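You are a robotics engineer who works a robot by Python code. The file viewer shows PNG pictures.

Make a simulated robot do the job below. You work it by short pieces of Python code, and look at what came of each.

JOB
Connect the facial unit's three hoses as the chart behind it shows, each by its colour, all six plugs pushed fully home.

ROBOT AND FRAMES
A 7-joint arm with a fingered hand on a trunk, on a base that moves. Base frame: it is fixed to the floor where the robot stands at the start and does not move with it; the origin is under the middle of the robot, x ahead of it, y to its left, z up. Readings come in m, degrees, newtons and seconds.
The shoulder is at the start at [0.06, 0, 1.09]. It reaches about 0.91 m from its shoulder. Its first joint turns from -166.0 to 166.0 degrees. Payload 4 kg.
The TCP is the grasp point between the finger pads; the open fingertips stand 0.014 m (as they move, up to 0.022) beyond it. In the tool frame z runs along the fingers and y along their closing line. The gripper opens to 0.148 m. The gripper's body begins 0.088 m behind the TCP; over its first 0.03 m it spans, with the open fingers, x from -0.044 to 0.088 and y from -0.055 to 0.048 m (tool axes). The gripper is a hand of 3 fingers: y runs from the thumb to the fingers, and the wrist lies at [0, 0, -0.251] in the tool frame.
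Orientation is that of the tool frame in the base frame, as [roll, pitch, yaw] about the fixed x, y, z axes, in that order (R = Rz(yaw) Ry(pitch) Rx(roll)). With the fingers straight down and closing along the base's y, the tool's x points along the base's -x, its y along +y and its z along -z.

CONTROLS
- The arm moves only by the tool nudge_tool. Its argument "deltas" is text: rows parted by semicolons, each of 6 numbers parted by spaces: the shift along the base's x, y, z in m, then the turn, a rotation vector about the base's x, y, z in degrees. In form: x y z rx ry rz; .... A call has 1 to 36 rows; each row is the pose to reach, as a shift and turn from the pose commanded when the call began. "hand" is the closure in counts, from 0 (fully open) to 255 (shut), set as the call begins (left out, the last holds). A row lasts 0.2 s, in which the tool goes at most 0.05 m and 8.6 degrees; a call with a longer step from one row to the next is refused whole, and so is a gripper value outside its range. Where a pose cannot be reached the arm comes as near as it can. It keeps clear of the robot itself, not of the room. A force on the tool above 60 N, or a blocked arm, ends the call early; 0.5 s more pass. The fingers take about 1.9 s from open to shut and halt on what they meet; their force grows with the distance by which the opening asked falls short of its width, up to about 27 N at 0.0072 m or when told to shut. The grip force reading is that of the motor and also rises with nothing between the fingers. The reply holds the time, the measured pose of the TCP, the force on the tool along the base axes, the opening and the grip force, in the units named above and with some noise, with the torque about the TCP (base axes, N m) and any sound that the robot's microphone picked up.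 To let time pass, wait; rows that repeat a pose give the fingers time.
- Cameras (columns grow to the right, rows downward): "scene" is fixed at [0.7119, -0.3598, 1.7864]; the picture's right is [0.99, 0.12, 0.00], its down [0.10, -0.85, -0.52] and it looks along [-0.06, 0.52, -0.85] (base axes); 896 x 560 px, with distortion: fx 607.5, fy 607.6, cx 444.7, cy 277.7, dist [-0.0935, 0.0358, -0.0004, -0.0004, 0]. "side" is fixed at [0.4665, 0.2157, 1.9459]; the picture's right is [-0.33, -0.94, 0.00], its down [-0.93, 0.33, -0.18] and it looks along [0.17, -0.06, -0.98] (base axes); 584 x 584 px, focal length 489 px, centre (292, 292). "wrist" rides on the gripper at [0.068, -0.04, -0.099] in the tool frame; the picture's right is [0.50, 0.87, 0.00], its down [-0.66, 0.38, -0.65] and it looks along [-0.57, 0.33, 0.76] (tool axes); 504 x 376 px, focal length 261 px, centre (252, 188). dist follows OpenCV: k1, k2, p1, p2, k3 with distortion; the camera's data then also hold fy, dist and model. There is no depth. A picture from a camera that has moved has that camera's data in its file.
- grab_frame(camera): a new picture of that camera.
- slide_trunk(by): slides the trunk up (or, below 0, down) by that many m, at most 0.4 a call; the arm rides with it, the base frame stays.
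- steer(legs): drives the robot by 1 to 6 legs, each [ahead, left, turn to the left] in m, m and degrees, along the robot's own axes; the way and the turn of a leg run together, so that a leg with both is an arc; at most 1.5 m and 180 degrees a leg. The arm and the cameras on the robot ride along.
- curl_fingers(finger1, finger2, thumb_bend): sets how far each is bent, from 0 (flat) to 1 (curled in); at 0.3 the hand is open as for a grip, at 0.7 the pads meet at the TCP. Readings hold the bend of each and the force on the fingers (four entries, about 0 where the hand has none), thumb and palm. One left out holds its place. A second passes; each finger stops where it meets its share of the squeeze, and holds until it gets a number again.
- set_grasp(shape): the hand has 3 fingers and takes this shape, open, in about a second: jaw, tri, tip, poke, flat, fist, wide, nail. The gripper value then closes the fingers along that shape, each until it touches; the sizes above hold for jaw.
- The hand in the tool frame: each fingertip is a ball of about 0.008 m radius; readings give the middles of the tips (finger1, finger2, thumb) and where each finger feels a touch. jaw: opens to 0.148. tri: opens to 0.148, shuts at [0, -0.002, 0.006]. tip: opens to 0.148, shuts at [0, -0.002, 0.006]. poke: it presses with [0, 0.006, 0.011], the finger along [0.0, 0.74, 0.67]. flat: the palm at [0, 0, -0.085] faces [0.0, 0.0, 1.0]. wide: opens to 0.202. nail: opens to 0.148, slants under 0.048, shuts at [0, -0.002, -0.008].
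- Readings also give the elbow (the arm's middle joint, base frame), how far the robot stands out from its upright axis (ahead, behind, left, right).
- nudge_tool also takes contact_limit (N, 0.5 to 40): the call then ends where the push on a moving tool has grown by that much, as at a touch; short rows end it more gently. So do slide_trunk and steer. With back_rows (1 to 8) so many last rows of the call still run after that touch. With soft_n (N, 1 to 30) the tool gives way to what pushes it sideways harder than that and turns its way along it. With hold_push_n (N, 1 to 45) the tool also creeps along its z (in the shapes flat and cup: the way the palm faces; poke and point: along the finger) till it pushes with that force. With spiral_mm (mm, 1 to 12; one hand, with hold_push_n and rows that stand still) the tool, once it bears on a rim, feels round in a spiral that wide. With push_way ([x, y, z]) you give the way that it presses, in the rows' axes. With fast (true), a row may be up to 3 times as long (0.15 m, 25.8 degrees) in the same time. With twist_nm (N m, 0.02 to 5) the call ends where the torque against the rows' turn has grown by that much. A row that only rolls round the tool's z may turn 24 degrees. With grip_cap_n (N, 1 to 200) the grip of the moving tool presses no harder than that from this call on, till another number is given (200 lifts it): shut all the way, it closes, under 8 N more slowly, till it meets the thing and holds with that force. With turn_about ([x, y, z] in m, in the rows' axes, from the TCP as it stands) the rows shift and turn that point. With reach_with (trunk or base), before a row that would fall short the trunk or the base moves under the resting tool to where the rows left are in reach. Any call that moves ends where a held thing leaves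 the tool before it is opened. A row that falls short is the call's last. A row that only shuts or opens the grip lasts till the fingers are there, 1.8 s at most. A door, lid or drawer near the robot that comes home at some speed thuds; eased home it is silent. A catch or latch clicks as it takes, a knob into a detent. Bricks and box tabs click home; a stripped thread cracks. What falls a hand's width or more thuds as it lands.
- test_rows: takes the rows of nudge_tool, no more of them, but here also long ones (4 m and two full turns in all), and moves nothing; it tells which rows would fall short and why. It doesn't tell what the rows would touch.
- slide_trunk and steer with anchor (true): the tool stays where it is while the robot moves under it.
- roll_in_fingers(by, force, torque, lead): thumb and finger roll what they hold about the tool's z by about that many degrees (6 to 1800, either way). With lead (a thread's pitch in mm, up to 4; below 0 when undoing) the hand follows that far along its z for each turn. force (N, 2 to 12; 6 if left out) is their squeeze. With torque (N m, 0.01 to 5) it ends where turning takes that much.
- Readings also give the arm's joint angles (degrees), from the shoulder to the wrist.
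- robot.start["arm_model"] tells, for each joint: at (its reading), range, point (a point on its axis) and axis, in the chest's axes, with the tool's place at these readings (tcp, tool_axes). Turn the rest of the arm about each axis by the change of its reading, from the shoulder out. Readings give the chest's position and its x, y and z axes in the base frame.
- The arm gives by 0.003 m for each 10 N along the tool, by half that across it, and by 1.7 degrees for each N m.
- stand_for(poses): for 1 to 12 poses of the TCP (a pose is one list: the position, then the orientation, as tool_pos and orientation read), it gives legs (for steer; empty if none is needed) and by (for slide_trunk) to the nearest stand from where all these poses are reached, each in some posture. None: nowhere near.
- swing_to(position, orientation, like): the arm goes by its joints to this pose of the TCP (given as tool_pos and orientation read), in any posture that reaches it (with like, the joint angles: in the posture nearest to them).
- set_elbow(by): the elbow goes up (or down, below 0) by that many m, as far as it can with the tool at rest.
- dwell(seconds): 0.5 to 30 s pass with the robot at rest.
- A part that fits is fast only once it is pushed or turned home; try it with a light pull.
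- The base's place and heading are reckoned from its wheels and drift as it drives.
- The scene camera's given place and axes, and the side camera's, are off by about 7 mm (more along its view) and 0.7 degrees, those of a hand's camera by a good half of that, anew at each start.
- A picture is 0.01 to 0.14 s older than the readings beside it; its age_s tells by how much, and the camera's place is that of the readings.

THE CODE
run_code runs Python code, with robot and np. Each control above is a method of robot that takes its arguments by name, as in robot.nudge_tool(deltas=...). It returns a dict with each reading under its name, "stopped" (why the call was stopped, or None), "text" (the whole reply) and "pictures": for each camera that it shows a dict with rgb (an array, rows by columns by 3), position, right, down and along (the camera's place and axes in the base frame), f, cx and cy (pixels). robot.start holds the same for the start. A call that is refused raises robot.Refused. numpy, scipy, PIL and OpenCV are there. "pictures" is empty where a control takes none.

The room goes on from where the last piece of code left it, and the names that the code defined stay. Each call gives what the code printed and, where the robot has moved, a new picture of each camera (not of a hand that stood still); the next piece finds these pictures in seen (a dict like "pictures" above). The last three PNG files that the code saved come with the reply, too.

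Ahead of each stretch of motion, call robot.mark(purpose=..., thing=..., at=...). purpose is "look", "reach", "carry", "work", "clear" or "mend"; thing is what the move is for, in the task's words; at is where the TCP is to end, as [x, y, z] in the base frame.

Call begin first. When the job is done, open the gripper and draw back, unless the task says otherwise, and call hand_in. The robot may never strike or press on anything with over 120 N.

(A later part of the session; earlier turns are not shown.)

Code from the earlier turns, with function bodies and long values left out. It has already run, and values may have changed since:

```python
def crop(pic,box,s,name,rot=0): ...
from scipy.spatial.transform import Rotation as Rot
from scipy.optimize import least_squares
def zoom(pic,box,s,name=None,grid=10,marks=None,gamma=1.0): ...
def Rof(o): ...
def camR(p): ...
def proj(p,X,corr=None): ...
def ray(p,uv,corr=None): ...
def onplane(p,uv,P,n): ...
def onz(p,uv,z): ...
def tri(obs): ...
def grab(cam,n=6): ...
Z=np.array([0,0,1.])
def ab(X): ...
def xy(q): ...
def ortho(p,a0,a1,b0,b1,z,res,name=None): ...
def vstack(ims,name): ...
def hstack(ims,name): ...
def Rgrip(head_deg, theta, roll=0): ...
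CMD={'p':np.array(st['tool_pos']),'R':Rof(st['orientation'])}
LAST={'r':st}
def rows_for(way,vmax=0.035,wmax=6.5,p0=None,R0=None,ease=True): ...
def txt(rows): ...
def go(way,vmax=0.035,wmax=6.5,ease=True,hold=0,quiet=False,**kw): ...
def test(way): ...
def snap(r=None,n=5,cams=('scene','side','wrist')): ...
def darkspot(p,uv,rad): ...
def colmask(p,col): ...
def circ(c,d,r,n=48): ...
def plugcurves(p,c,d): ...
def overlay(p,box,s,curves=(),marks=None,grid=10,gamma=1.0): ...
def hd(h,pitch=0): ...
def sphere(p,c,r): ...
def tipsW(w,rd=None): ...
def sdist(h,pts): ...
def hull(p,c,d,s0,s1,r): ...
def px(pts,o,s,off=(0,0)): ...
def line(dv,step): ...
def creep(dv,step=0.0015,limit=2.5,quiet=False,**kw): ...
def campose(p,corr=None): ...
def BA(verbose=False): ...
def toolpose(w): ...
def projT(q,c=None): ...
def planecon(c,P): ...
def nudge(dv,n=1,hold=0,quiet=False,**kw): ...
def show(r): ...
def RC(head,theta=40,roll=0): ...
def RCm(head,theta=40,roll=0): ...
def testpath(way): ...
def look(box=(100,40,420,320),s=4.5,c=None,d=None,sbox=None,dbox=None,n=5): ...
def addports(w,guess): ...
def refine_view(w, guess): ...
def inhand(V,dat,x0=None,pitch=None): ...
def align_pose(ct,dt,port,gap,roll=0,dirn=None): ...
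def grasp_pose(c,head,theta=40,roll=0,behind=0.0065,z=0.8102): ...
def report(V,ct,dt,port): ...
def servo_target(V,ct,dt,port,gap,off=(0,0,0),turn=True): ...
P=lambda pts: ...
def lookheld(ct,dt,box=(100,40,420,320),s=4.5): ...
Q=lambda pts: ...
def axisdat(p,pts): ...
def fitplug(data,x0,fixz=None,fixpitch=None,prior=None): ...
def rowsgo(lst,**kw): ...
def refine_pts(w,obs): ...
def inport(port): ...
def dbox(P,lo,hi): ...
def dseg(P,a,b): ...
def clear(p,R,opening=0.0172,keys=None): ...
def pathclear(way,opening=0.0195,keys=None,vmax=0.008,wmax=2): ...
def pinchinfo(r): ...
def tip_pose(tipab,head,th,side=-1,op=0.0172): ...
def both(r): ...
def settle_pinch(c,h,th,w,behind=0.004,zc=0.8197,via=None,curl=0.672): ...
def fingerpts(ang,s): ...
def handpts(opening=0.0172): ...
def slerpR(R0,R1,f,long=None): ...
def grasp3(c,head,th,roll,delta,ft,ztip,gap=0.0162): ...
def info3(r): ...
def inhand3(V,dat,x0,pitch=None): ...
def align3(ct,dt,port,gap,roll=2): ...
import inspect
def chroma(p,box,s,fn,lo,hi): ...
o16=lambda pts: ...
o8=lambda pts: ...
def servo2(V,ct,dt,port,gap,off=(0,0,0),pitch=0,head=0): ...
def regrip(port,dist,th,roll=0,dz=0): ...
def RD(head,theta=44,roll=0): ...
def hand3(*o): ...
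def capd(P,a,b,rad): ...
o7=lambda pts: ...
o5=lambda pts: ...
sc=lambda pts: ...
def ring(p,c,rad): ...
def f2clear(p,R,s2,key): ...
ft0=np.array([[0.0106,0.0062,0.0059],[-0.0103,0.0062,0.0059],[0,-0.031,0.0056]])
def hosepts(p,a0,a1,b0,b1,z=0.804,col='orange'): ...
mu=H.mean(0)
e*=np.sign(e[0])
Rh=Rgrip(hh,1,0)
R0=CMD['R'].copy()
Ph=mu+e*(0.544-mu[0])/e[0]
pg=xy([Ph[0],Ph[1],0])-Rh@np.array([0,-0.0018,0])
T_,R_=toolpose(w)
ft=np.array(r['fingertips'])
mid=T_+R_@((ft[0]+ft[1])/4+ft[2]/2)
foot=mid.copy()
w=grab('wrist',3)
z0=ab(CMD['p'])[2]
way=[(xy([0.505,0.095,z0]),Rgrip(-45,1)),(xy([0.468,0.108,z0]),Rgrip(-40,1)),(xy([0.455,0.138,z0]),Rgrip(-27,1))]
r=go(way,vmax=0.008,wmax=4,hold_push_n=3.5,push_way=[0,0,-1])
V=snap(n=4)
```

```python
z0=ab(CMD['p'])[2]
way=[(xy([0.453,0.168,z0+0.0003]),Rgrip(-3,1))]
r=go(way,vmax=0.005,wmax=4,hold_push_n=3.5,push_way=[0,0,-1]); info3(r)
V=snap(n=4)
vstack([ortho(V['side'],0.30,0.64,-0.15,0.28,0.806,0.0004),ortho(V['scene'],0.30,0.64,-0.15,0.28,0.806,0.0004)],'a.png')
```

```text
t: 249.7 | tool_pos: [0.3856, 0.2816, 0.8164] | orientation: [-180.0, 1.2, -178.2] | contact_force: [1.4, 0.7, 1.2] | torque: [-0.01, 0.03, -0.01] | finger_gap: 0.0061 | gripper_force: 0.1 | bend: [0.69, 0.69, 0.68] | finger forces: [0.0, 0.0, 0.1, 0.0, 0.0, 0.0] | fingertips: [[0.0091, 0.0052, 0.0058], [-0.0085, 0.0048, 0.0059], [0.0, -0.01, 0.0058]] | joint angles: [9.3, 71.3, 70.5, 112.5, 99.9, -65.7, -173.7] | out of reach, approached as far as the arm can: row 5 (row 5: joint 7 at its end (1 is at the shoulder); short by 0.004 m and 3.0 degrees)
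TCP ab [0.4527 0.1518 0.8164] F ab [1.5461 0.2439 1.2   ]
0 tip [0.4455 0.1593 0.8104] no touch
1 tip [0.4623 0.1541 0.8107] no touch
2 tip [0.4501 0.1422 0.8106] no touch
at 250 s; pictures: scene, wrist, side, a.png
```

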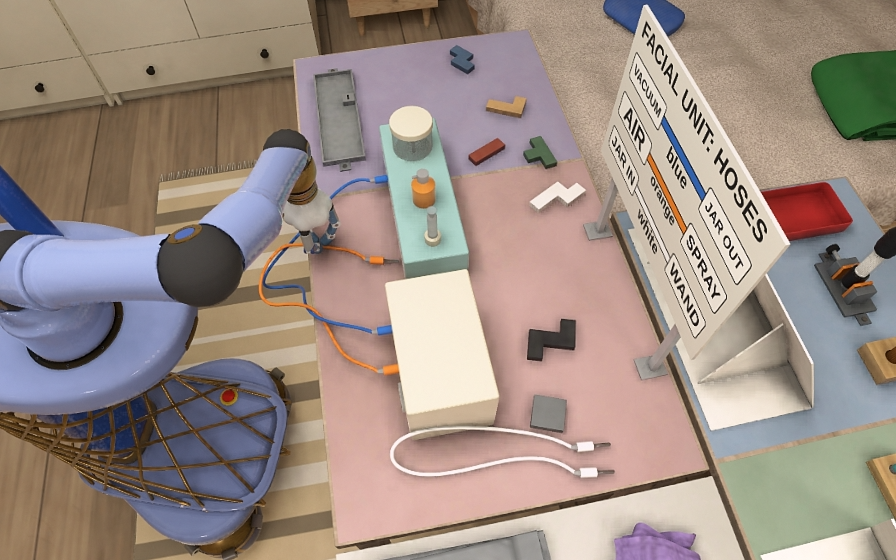

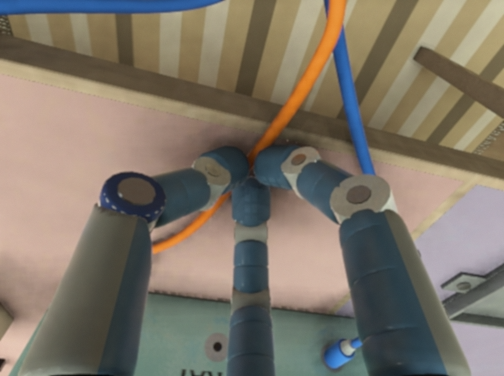

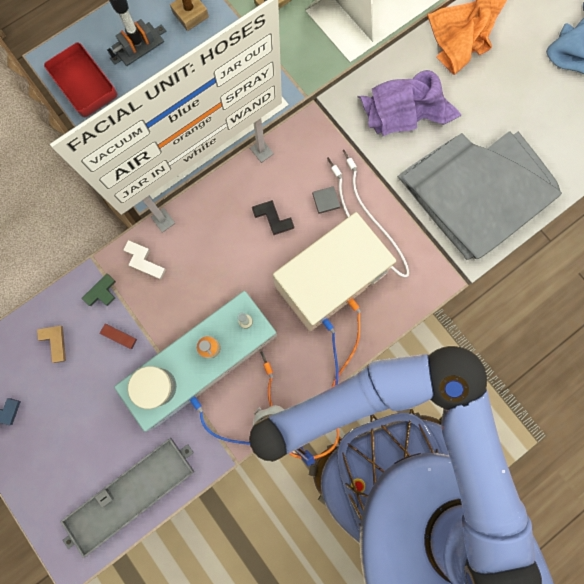

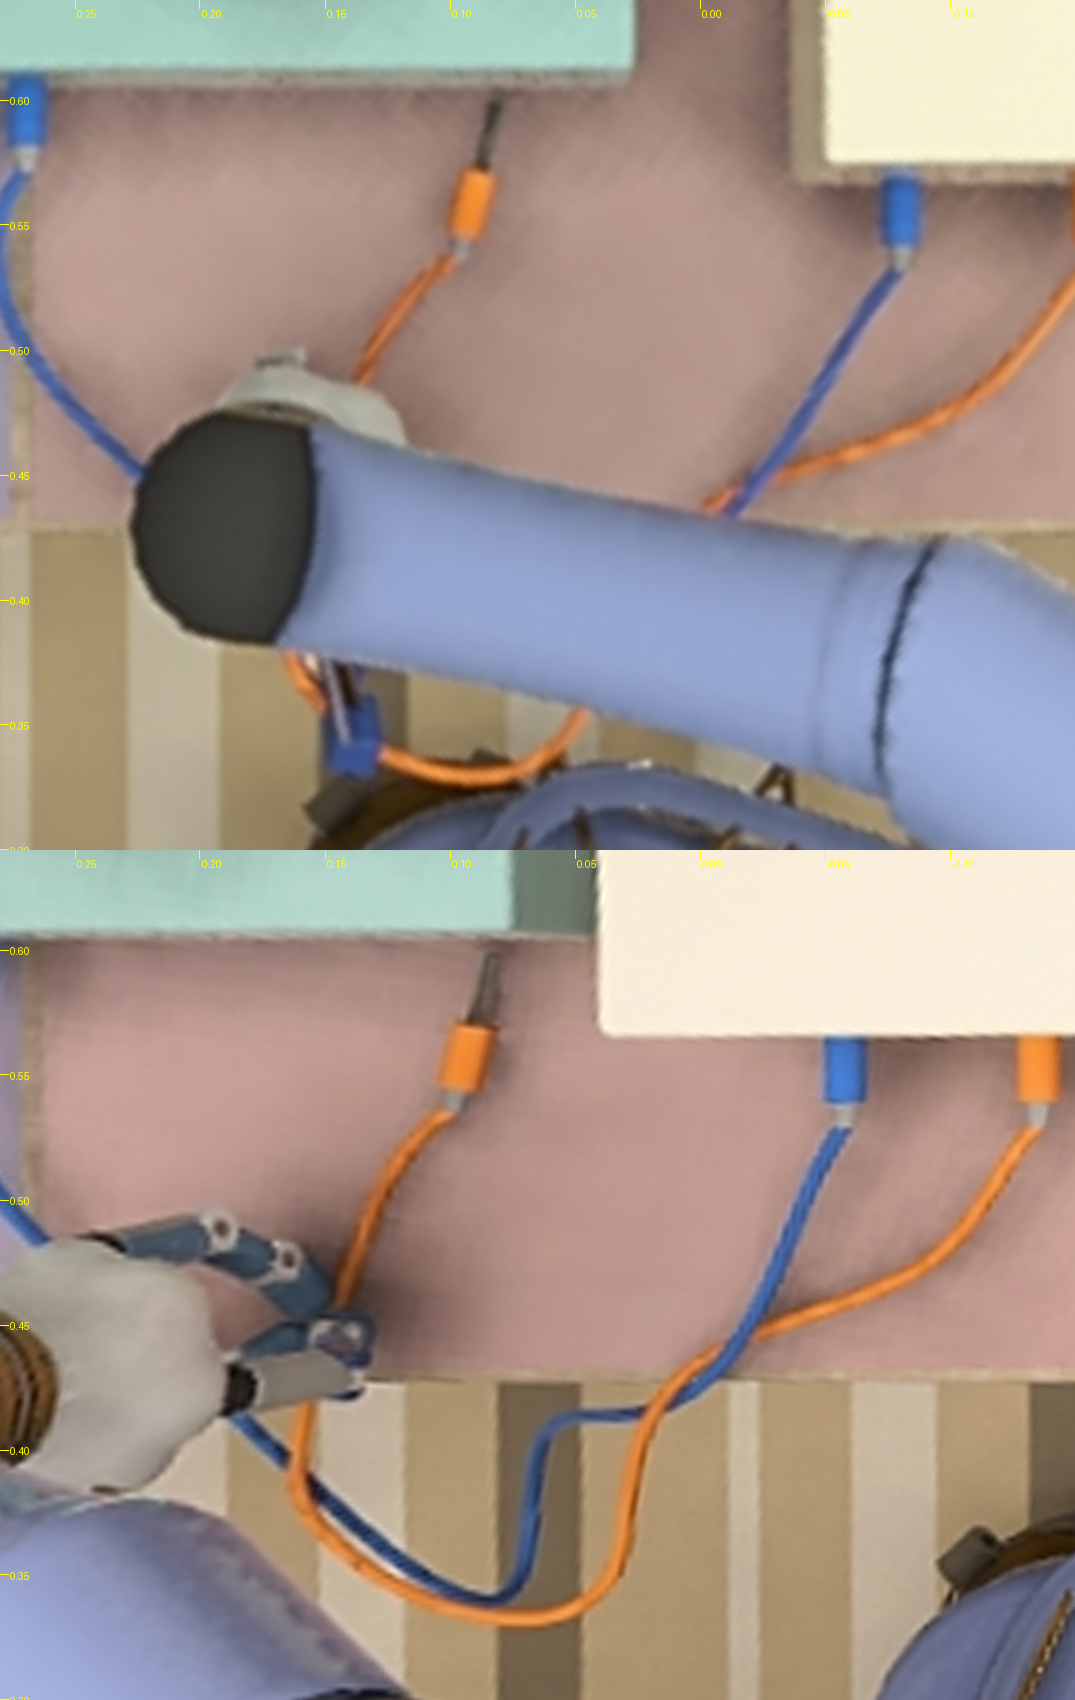

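```python
print([ (j['range']) for j in robot.start['arm_model']['joints']] if 'joints' in robot.start['arm_model'] else robot.start['arm_model'])
p0=CMD['p'].copy(); R0=CMD['R'].copy(); Rz=lambda a: Rot.from_rotvec(Z*np.radians(a)).as_matrix()
robot.mark(purpose='clear',thing='orange hose',at=list(map(float,p0+xy([0.005,0,0.03]))))
rows=[np.r_[xy(np.array(q[:3])/1000),0,0,q[3]] for q in [(1.5,0,0,-0.8),(3,0,0.3,-1.6),(4,0,0.7,-2.2),(4.5,0,1.2,-2.6),(4.5,0,2,-3),(4.5,0,3.5,-3.5),(4.5,0,7,-4),(4.5,0,14,-5),(4.5,0,22,-6),(4.5,0,28,-6)]]
print(robot.test_rows(deltas=txt(np.array(rows)))['text'][:300])
r=robot.nudge_tool(deltas=txt(np.array(rows))); LAST['r']=r; show(r)
CMD['p']=p0+rows[-1][:3]; CMD['R']=Rz(-6)@R0
V=snap(n=4)
vstack([ortho(V['side'],0.30,0.64,-0.15,0.28,0.806,0.0004),ortho(V['scene'],0.30,0.64,-0.15,0.28,0.806,0.0004)],'a.png')
```

```text
{'at': [-92.55, -11.06, -56.87, 114.36, -9.72, 71.98, -50.79], 'range': [[-164.0, 164.0], [-84.0, 118.0], [-147.0, 147.0], [2.0, 147.0], [-164.0, 164.0], [-115.0, 115.0], [-172.0, 172.0]], 'point': [[0.06, -0.0001, -0.1677], [0.06, -0.0001, -0.0058], [0.0609, -0.0194, 0.0933], [0.0925, -0.0437, 0.3284], [0.1813, 0.0208, 0.3306], [0.3434, 0.153, 0.2626], [0.3434, 0.153, 0.1926]], 'axis': [[0.0, 0.0001, -1.0], [-0.999, -0.0445, 0.0], [0.0085, -0.1917, 0.9814], [-0.5825, 0.7968, 0.1607], [0.7369, 0.6011, -0.3093], [-0.6321, 0.7749, 0.0], [0.0, 0.0001, -1.0]], 'slides': [False, False, False, False, False, False, False], 'tcp': [0.3434, 0.153, 0.0119], 'tool_axes': [[-1.0, 0.0002, 0.0], [0.0002, 1.0, 0.0001], [0.0, 0.0001, -1.0]]}
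every row is in reach
fingertips at the last pose, as now bent (base frame): [[0.382, 0.288, 0.837], [0.399, 0.287, 0.837], [0.39, 0.272, 0.838]]
t: 251.9 | tool_pos: [0.39, 0.2829, 0.8422] | orientation: [-179.9, 1.1, 176.1] | contact_force: [-0.8, -0.3, 0.6] | torque: [-0.02, -0.02, 0.05] | finger_gap: 0.0034 | gripper_force: 0.0 | bend: [0.69, 0.69, 0.69] | finger forces: [0.1, 0.0, 0.1, 0.0, 0.1, 0.1] | fingertips: [[0.0091, 0.0052, 0.0058], [-0.0095, 0.0044, 0.0058], [0.0003, -0.01, 0.0064]] | joint angles: [12.5, 79.1, 81.9, 111.5, 96.4, -78.8, -168.4]
TCP ab [0.4573 0.1517 0.8422] F ab [-0.8533 -0.0441  0.6   ]
at 252 s; pictures: scene, wrist, side, a.png
```

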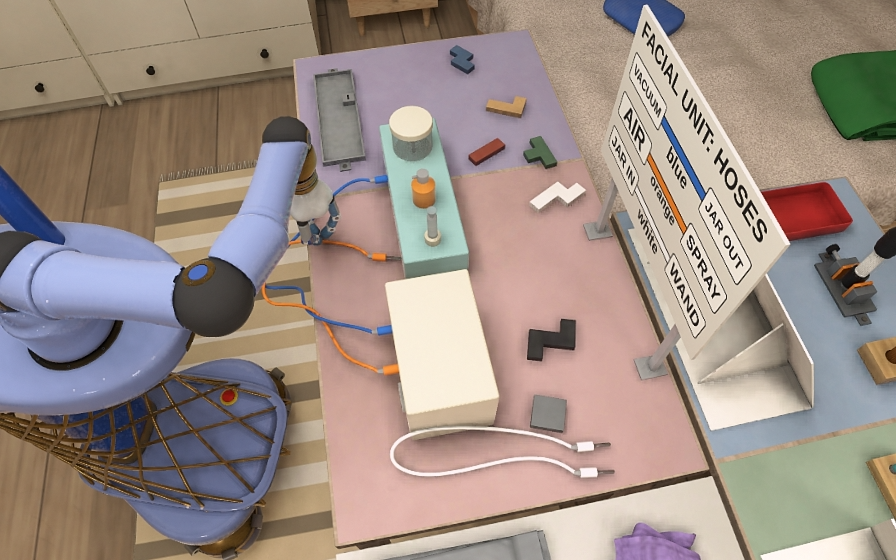

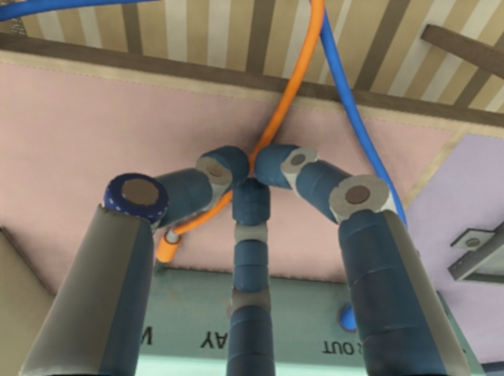

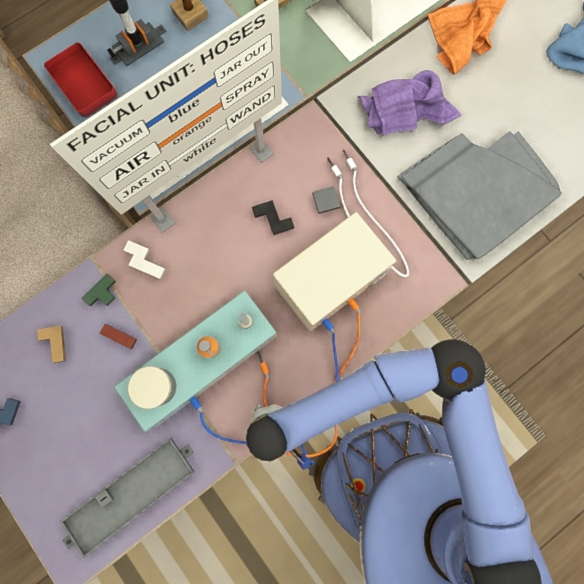

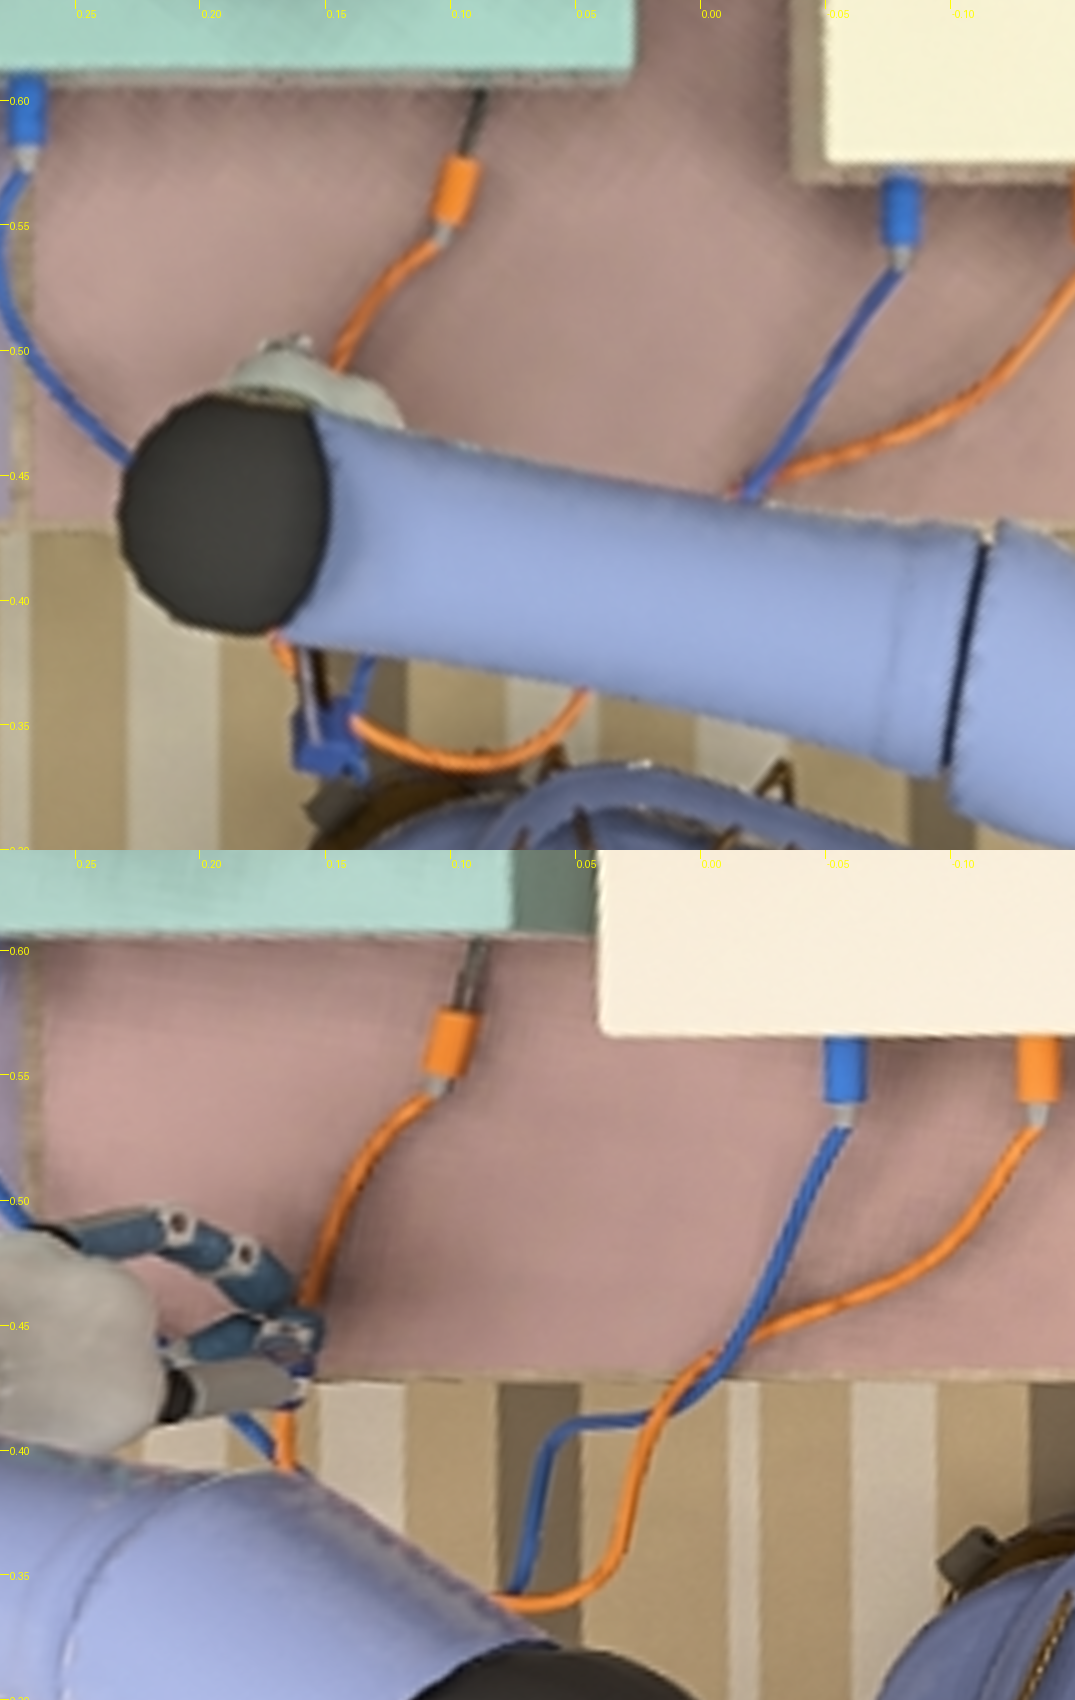

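```python
r=rowsgo([(0,0,-6),(0,0,-14),(0,0,-21),(0,0,-24)])
r=go([(CMD['p']+Z*0.0001,CMD['R']),(CMD['p']+Z*0.0002,CMD['R'])],ease=False,hand=215,hold=1,quiet=True)
r=go([(CMD['p']+Z*0.035,Rz(-3)@CMD['R'])],vmax=0.012,hand=176)
V=snap(n=4)
vstack([ortho(V['side'],0.30,0.64,-0.15,0.28,0.806,0.0004),ortho(V['scene'],0.30,0.64,-0.15,0.28,0.806,0.0004)],'a.png')
```

```text
t: 252.9 | tool_pos: [0.3917, 0.2818, 0.8204] | orientation: [-179.9, 1.0, 176.1] | contact_force: [0.1, 0.1, 2.0] | torque: [0.0, 0.02, -0.03] | finger_gap: 0.0035 | gripper_force: 0.1 | bend: [0.69, 0.69, 0.69] | finger forces: [0.1, 0.0, 0.1, 0.0, 0.0, 0.0] | fingertips: [[0.0091, 0.0052, 0.0058], [-0.0095, 0.0044, 0.0058], [0.0003, -0.01, 0.0064]] | joint angles: [12.1, 82.2, 79.5, 111.2, 92.7, -77.8, -167.9]
TCP ab [0.4586 0.1502 0.8204] F ab [0.1256 0.0651 2.    ]
t: 255.8 | tool_pos: [0.3905, 0.284, 0.8555] | orientation: [-179.5, 1.0, 173.0] | contact_force: [0.2, -0.7, 0.1] | torque: [0.02, 0.0, 0.02] | finger_gap: 0.0459 | gripper_force: 0.0 | bend: [0.57, 0.58, 0.58] | finger forces: [0.0, 0.0, 0.1, 0.0, 0.0, 0.0] | fingertips: [[0.0271, 0.0149, 0.0055], [-0.0267, 0.0152, 0.0063], [0.0009, -0.0315, 0.0056]] | joint angles: [12.3, 78.8, 82.7, 111.0, 97.0, -79.9, -165.7]
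TCP ab [0.4581 0.1526 0.8555] F ab [-0.021  -0.7277  0.1   ]
at 256 s; pictures: scene, wrist, side, a.png
```

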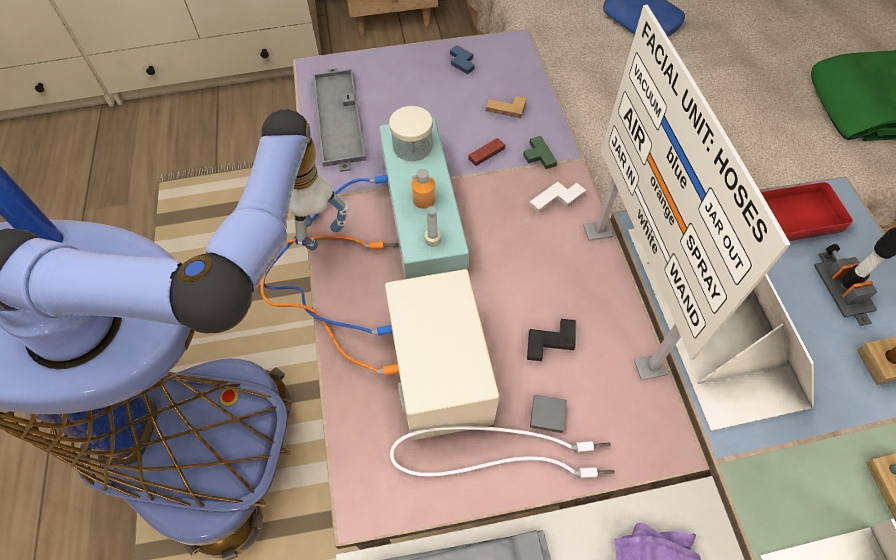

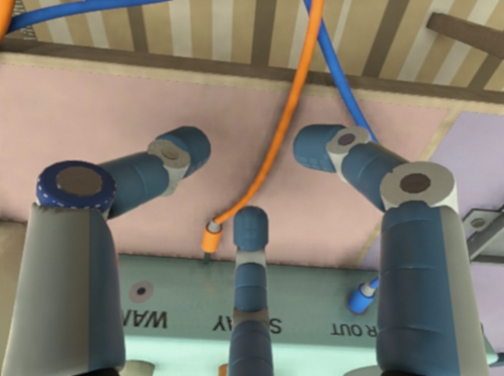

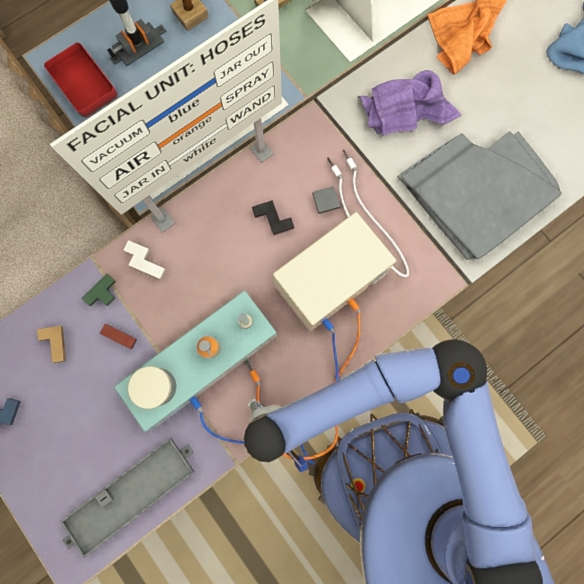

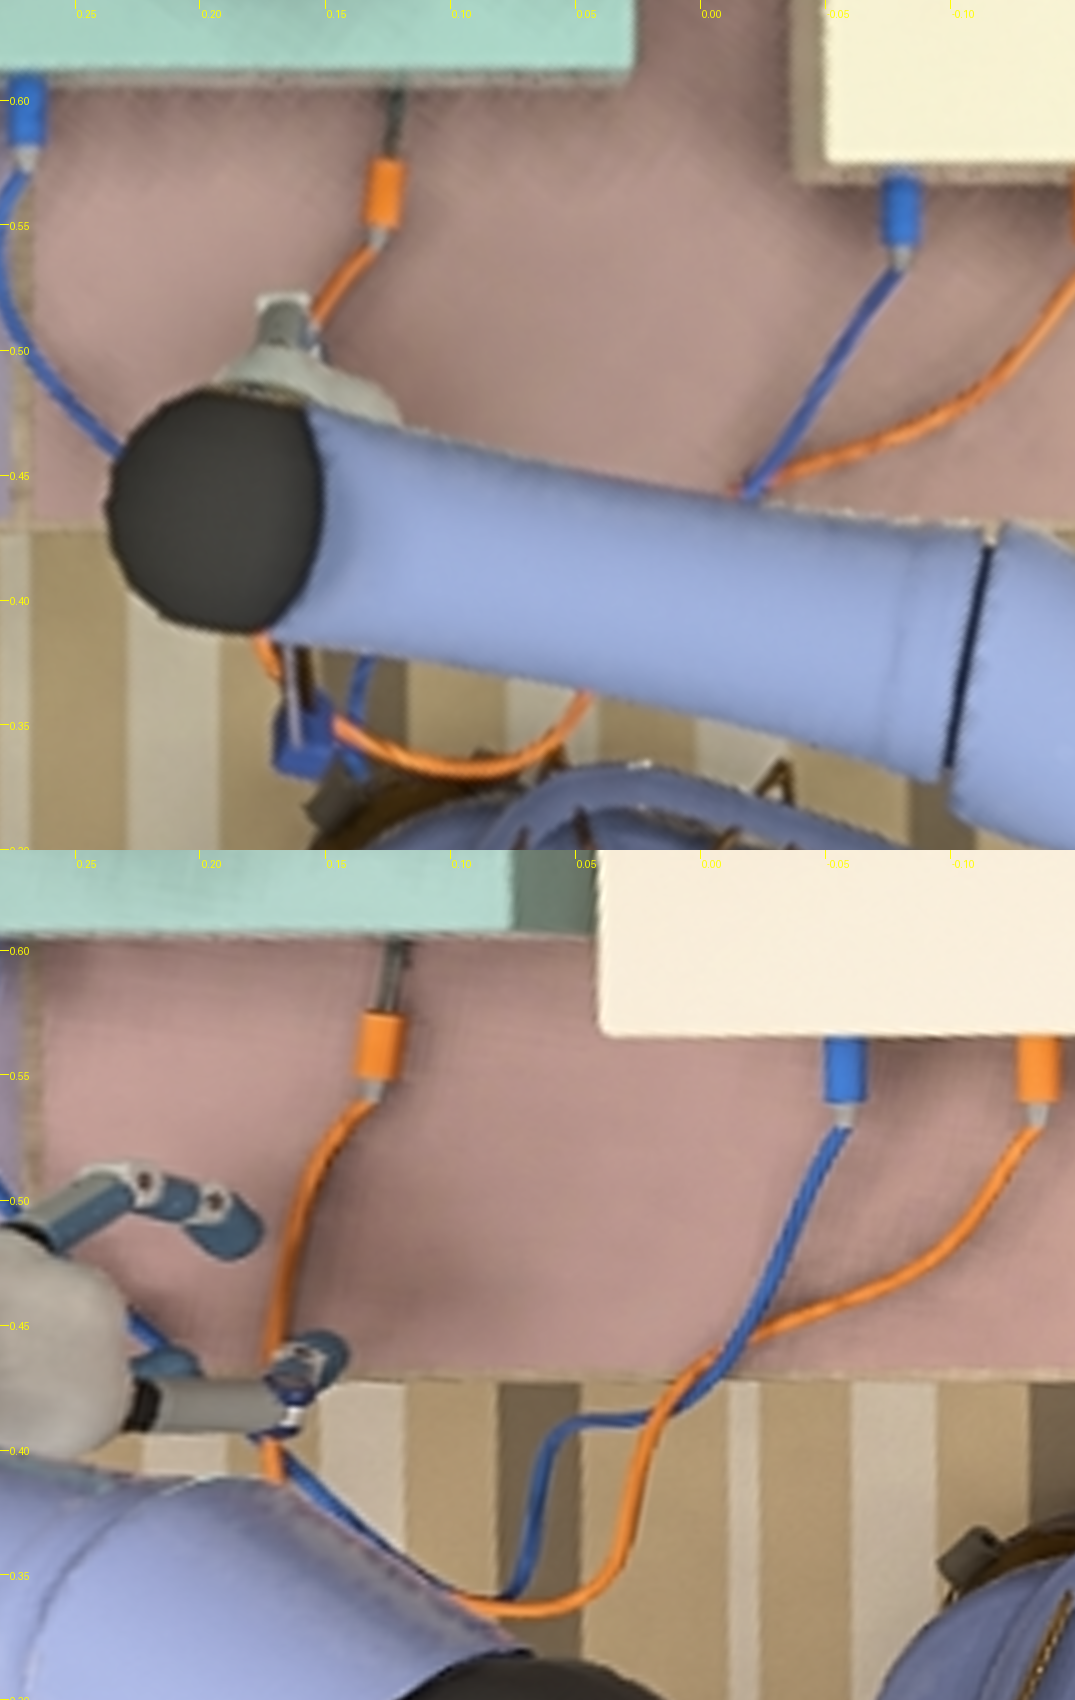

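```python
AM=robot.start['arm_model']; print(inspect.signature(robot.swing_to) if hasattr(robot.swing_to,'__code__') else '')
JA=np.array(AM['at']); JP=np.array(AM['point']); JX=np.array(AM['axis']); JR=np.array(AM['range'])
def FK(q,chest=None,pts=False):
    rd=LAST['r']; C=np.array(rd['chest position']) if chest is None else chest; CR=np.array(rd['chest axes']).T
    R=np.eye(3); t=np.zeros(3); out=[]
    for i in range(7):
        out.append(C+CR@(R@JP[i]+t))
        Ri=Rot.from_rotvec(JX[i]/np.linalg.norm(JX[i])*np.radians(q[i]-JA[i])).as_matrix()
        t=t+R@(JP[i]-Ri@JP[i]); R=R@Ri
    p=C+CR@(R@np.array(AM['tcp'])+t); Rt=CR@R@np.array(AM['tool_axes']).T
    return (p,Rt,np.array(out)) if pts else (p,Rt)
q0=np.array(LAST['r']['joint angles']); p,R=FK(q0); print(p,LAST['r']['tool_pos'],Rot.from_matrix(R).as_euler('xyz',degrees=True),LAST['r']['orientation'])
def IK(p,R,q0,j3=None):
    def f(q):
        pp,RR=FK(q); o=[(pp-p)*1000,np.degrees(Rot.from_matrix(RR@R.T).as_rotvec())*3,(q-q0)*0.002]
        if j3 is not None: o.append([q[2]-j3])
        return np.concatenate(o)
    s=least_squares(f,np.clip(q0,JR[:,0]+1e-3,JR[:,1]-1e-3),bounds=(JR[:,0],JR[:,1])); return np.round(s.x,1),round(float(np.abs(s.fun[:6]).max()),2)
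cc=xy([0.563,0.126,0.808])
pg,Rg=grasp3(cc,-6,12,1.8,0.008,ft0,0.8095); print(ab(pg))
print(testpath([(pg+Z*0.03,Rg),(pg,Rg),(xy([0.565,0.172,0.848]),Rgrip(0,12,1.8))]))
for j3 in (-20,0,20,40,60,80):
    print(j3,IK(pg,Rg,np.array([-30,45,j3,95,0,25,-100]),j3),IK(pg,Rg,np.array([0,60,j3,95,110,-55,-170]),j3),IK(xy([0.575,0.1635,0.85]),RD(0,52),np.array([0,50,j3,115,0,-30,-100]),j3))
```

```text
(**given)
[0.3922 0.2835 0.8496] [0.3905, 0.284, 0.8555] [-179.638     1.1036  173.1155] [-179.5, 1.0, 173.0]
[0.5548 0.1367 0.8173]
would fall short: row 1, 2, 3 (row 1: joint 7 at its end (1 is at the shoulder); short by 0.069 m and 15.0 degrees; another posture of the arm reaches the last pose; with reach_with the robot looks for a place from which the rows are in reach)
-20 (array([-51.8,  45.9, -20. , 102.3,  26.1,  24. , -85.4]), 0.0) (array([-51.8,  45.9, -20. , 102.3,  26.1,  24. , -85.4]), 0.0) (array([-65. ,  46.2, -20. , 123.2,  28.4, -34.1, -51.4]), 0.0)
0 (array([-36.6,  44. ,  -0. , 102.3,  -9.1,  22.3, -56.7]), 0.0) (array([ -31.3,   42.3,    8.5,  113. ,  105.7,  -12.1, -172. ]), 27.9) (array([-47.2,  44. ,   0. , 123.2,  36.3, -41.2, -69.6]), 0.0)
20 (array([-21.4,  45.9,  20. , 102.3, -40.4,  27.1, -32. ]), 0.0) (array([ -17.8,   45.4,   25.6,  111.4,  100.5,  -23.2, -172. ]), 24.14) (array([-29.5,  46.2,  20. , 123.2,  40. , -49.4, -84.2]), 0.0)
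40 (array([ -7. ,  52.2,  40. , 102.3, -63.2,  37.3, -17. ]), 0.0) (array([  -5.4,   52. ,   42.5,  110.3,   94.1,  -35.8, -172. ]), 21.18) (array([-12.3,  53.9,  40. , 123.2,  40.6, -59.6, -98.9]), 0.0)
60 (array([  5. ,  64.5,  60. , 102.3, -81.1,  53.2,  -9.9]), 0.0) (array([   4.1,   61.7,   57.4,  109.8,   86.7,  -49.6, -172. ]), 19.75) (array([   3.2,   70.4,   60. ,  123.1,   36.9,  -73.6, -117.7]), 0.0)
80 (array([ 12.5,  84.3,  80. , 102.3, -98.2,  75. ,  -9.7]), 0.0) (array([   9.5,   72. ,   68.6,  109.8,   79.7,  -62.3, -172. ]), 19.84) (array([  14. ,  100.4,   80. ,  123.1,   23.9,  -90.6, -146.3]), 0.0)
at 256 s; pictures: scene, wrist, side
```

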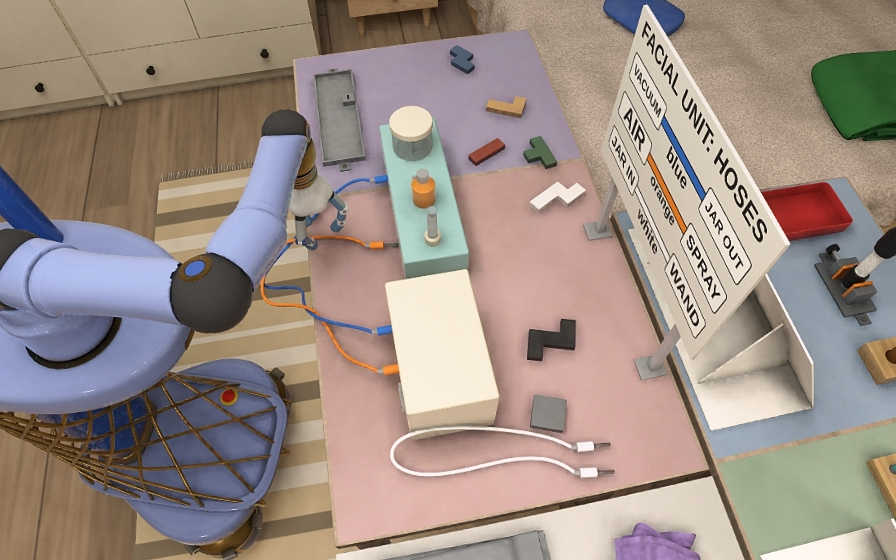

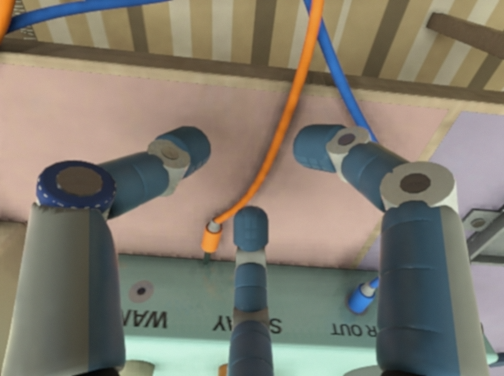

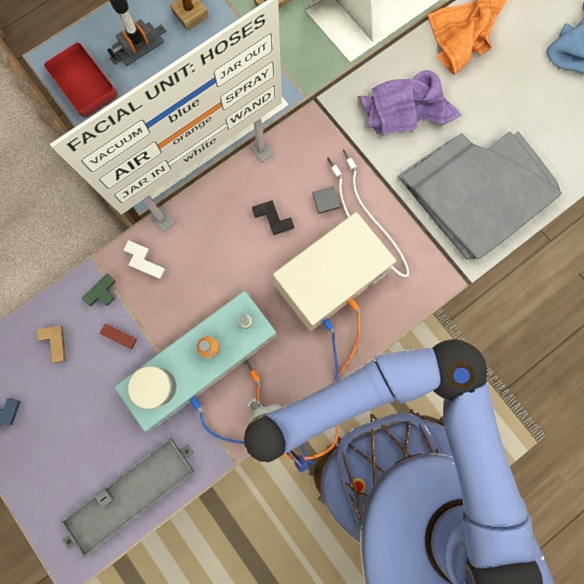

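```python
def swingcheck(qa,qb,opening=(0.031,0.031),keys=('unit','teal','tops','table','jout','vac'),n=21,verbose=True):
    best={}
    for t in np.linspace(0,1,n):
        p,R=FK(qa*(1-t)+qb*t); cl=clear(p,R,opening,keys)
        for k,v in cl.items(): best[k]=min(best.get(k,1e9),v)
        if verbose and int(round(t*(n-1)))%4==0: print(round(t,2),ab(p).round(3),'z',ab(R[:,2]).round(2),'x',ab(R[:,0]).round(2))
    return best
for tgt in ([0.50,0.137,0.90],[0.48,0.137,0.93]):
  for j3 in (-10,5):
    qb,e_=IK(xy(tgt),Rg,np.array([-36,44,j3,102,0,22,-60]),j3); print(tgt,qb,e_)
    print(swingcheck(q0,qb))
```

```text
[0.5, 0.137, 0.9] [-47.3  28.  -10.  113.9   1.7  27.  -63.9] 0.0
0.0 [0.46  0.152 0.85 ] z [ 0.01 -0.01 -1.  ] x [-0.91  0.41 -0.02]
0.2 [0.522 0.198 0.81 ] z [ 0.36  0.02 -0.93] x [-0.84  0.45 -0.31]
0.4 [0.552 0.244 0.807] z [ 0.52  0.2  -0.83] x [-0.82  0.38 -0.43]
0.6 [0.545 0.263 0.819] z [ 0.46  0.33 -0.82] x [-0.89  0.23 -0.4 ]
0.8 [0.521 0.228 0.844] z [ 0.31  0.27 -0.91] x [-0.95  0.09 -0.3 ]
1.0 [0.5   0.137 0.9  ] z [ 0.21  0.01 -0.98] x [-0.97  0.11 -0.21]
{'unit': 132.6, 'teal': 11.1, 'tops': 43.4, 'vac': 172.5, 'table': -18.1, 'jout': -13.7}
[0.5, 0.137, 0.9] [-34.9  27.8   5.  113.9 -13.6  27.6 -50.8] 0.0
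0.0 [0.46  0.152 0.85 ] z [ 0.01 -0.01 -1.  ] x [-0.91  0.41 -0.02]
0.2 [0.542 0.201 0.832] z [ 0.42  0.06 -0.91] x [-0.8   0.5  -0.33]
0.4 [0.574 0.26  0.848] z [ 0.58  0.29 -0.77] x [-0.79  0.45 -0.42]
0.6 [0.552 0.291 0.858] z [ 0.47  0.45 -0.76] x [-0.88  0.28 -0.38]
0.8 [0.516 0.249 0.863] z [ 0.29  0.36 -0.89] x [-0.96  0.1  -0.27]
1.0 [0.5   0.137 0.9  ] z [ 0.21  0.01 -0.98] x [-0.97  0.11 -0.21]
{'unit': 132.8, 'teal': -6.3, 'tops': 17.1, 'vac': 172.6, 'table': 10.0, 'jout': -11.1}
[0.48, 0.137, 0.93] [-48.6  22.  -10.  116.9  -0.7  29.9 -61.2] 0.0
0.0 [0.46  0.152 0.85 ] z [ 0.01 -0.01 -1.  ] x [-0.91  0.41 -0.02]
0.2 [0.523 0.202 0.817] z [ 0.38  0.03 -0.92] x [-0.84  0.44 -0.33]
0.4 [0.55  0.252 0.823] z [ 0.53  0.22 -0.82] x [-0.82  0.36 -0.44]
0.6 [0.536 0.273 0.841] z [ 0.46  0.36 -0.81] x [-0.89  0.2  -0.41]
0.8 [0.507 0.233 0.871] z [ 0.31  0.28 -0.91] x [-0.95  0.06 -0.3 ]
1.0 [0.48  0.137 0.93 ] z [ 0.21  0.01 -0.98] x [-0.97  0.11 -0.21]
{'unit': 148.6, 'teal': 14.6, 'tops': 41.6, 'vac': 191.2, 'table': -6.3, 'jout': -8.9}
[0.48, 0.137, 0.93] [-35.8  21.8   5.  116.9 -12.   30.5 -51.4] 0.0
0.0 [0.46  0.152 0.85 ] z [ 0.01 -0.01 -1.  ] x [-0.91  0.41 -0.02]
0.2 [0.54  0.204 0.838] z [ 0.43  0.07 -0.9 ] x [-0.8   0.49 -0.34]
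0.4 [0.568 0.265 0.86 ] z [ 0.58  0.3  -0.76] x [-0.79  0.43 -0.43]
0.6 [0.542 0.294 0.876] z [ 0.46  0.46 -0.76] x [-0.89  0.25 -0.39]
0.8 [0.502 0.25  0.887] z [ 0.28  0.36 -0.89] x [-0.96  0.08 -0.28]
1.0 [0.48  0.137 0.93 ] z [ 0.21  0.01 -0.98] x [-0.97  0.11 -0.21]
{'unit': 148.6, 'teal': 0.5, 'tops': 23.0, 'vac': 191.1, 'table': 15.8, 'jout': -0.1}
at 256 s; pictures: none, as the robot has not moved
```

```python
Rs=Rz(-10)@CMD['R']
for st in ([0.45,0.14,0.96],[0.45,0.13,1.0]):
  for j3s in (70,83):
    qa,e_=IK(xy(st),Rs,q0,j3s)
    for tgt in ([0.48,0.137,0.96],):
        qb,e2=IK(xy(tgt),Rg,np.array([-36,44,-5,102,0,22,-60]),-5); print(st,qa,e_,qb,e2)
        print(swingcheck(qa,qb,verbose=(j3s==83)))
print(testpath([(xy([0.45,0.13,1.0]),Rs)]))
```

```text
[0.45, 0.14, 0.96] [  12.6   42.9   72.5  110.7  131.6  -63.5 -172. ] 1.15 [-44.4  18.5  -5.  115.3  -4.4  34.9 -58.2] 0.0
{'unit': 153.3, 'teal': 65.2, 'tops': -4.8, 'vac': 207.1, 'table': 128.5, 'jout': 101.8}
[0.45, 0.14, 0.96] [  16.1   54.    83.   110.6  121.4  -72.9 -165.3] 0.0 [-44.4  18.5  -5.  115.3  -4.4  34.9 -58.2] 0.0
0.0 [0.45 0.14 0.96] z [ 0.02 -0.01 -1.  ] x [-0.82  0.57 -0.02]
0.2 [0.552 0.177 0.936] z [ 0.45  0.01 -0.89] x [-0.7   0.63 -0.34]
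0.4 [0.595 0.237 0.95 ] z [ 0.64  0.22 -0.73] x [-0.7   0.55 -0.45]
0.6 [0.571 0.278 0.954] z [ 0.55  0.41 -0.72] x [-0.83  0.35 -0.43]
0.8 [0.52  0.247 0.944] z [ 0.35  0.35 -0.87] x [-0.94  0.14 -0.32]
1.0 [0.48  0.137 0.96 ] z [ 0.21  0.01 -0.98] x [-0.97  0.11 -0.21]
{'unit': 153.3, 'teal': 45.3, 'tops': -1.0, 'vac': 207.3, 'table': 112.8, 'jout': 77.9}
[0.45, 0.13, 1.0] [  16.9   42.6   79.6  108.7  132.4  -70.3 -172. ] 4.16 [-44.4  18.5  -5.  115.3  -4.4  34.9 -58.2] 0.0
{'unit': 153.3, 'teal': 85.8, 'tops': 11.2, 'vac': 207.3, 'table': 134.8, 'jout': 108.3}
[0.45, 0.13, 1.0] [  18.9   46.1   83.3  108.6  130.1  -72.7 -172. ] 0.12 [-44.4  18.5  -5.  115.3  -4.4  34.9 -58.2] 0.0
0.0 [0.45 0.13 1.  ] z [ 0.02 -0.01 -1.  ] x [-0.82  0.57 -0.02]
0.2 [0.563 0.156 0.977] z [ 0.47 -0.02 -0.88] x [-0.67  0.64 -0.38]
0.4 [0.613 0.218 0.991] z [ 0.69  0.18 -0.7 ] x [-0.65  0.57 -0.49]
0.6 [0.588 0.269 0.987] z [ 0.6   0.4  -0.69] x [-0.79  0.38 -0.47]
0.8 [0.528 0.246 0.962] z [ 0.38  0.37 -0.85] x [-0.93  0.16 -0.34]
1.0 [0.48  0.137 0.96 ] z [ 0.21  0.01 -0.98] x [-0.97  0.11 -0.21]
{'unit': 153.3, 'teal': 79.9, 'tops': 5.3, 'vac': 207.3, 'table': 132.3, 'jout': 102.6}
every row is in reach
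at 256 s; pictures: scene, wrist, side
```

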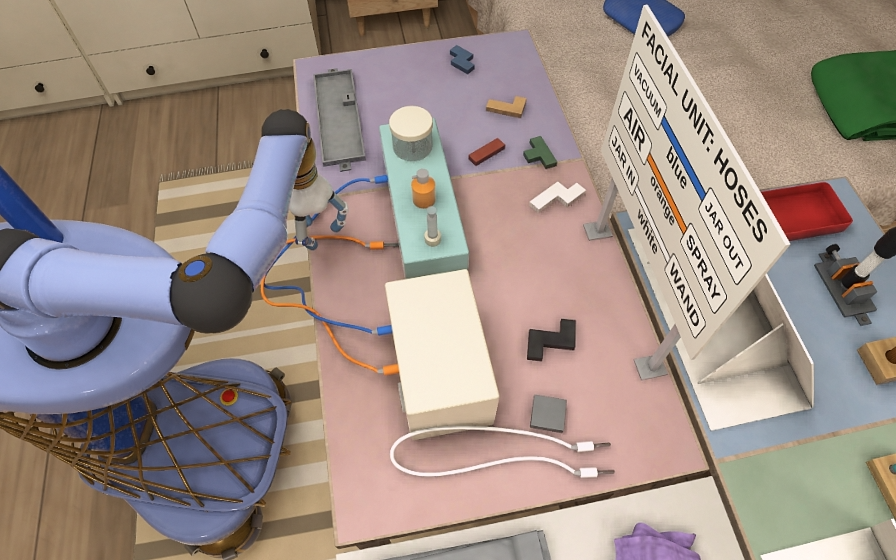

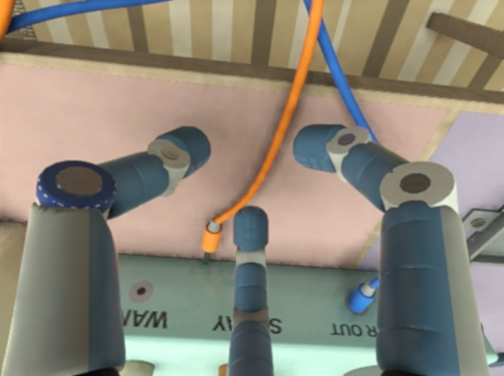

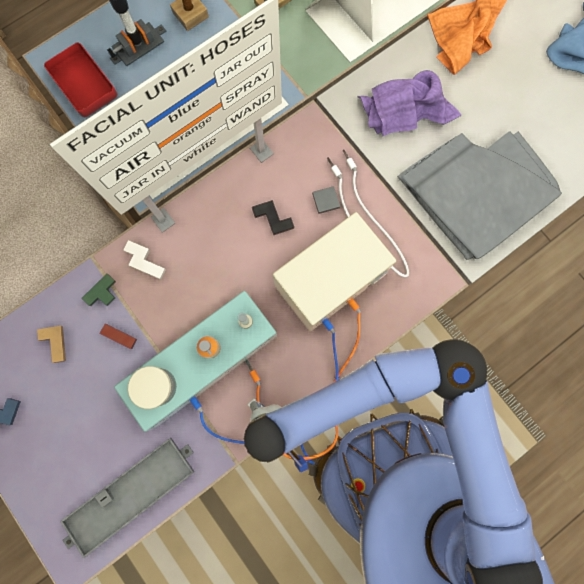

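```python
Rs=Rz(-22)@CMD['R']; st=xy([0.44,0.13,1.05]); tg=xy([0.47,0.137,1.04])
qa,e_=IK(st,Rs,q0,80); qb,e2=IK(tg,Rg,np.array([-36,20,-5,110,0,40,-60]),-5); print(qa,e_,qb,e2, swingcheck(qa,qb,verbose=False))
print(testpath([(st,Rs)]))
robot.mark(purpose='reach',thing='second orange plug',at=list(map(float,pg)))
r=go([(st,Rs)],vmax=0.035)
qa=np.array(r['joint angles']); print(swingcheck(qa,qb,verbose=True))
```

```text
[  20.2   32.6   80.   105.7  144.7  -71.7 -170.4] 0.0 [-45.2  10.   -5.  110.9  -4.5  47.8 -58.4] 0.0 {'unit': 178.2, 'teal': 157.6, 'tops': 66.9, 'vac': 255.8, 'table': 218.3, 'jout': 192.0}
every row is in reach
t: 258.0 | tool_pos: [0.3801, 0.2556, 1.0487] | orientation: [-179.9, 1.0, 150.8] | contact_force: [0.0, 0.1, 0.3] | torque: [0.0, -0.02, -0.03] | finger_gap: 0.0459 | gripper_force: 0.2 | bend: [0.57, 0.58, 0.58] | finger forces: [0.0, 0.0, 0.1, 0.1, 0.1, 0.0] | fingertips: [[0.0271, 0.0149, 0.0055], [-0.0267, 0.0152, 0.0063], [0.0009, -0.0315, 0.0056]] | joint angles: [19.3, 62.4, 102.8, 106.2, 119.1, -94.0, -149.8]
TCP ab [0.4396 0.1287 1.0487] F ab [0.0302 0.0953 0.3   ]
0.0 [0.44  0.129 1.043] z [ 0.01 -0.01 -1.  ] x [-0.68  0.73 -0.02]
0.2 [0.554 0.209 1.004] z [ 0.5   0.03 -0.87] x [-0.53  0.8  -0.28]
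0.4 [0.604 0.295 1.019] z [ 0.72  0.29 -0.63] x [-0.61  0.7  -0.37]
0.6 [0.572 0.345 1.024] z [ 0.58  0.53 -0.61] x [-0.81  0.41 -0.42]
0.8 [0.516 0.292 1.012] z [ 0.35  0.44 -0.83] x [-0.93  0.12 -0.34]
1.0 [0.469 0.137 1.039] z [ 0.21  0.01 -0.98] x [-0.97  0.11 -0.21]
{'unit': 192.0, 'teal': 103.5, 'tops': 25.4, 'vac': 261.0, 'table': 175.3, 'jout': 133.4}
at 258 s; pictures: scene, wrist, side
```

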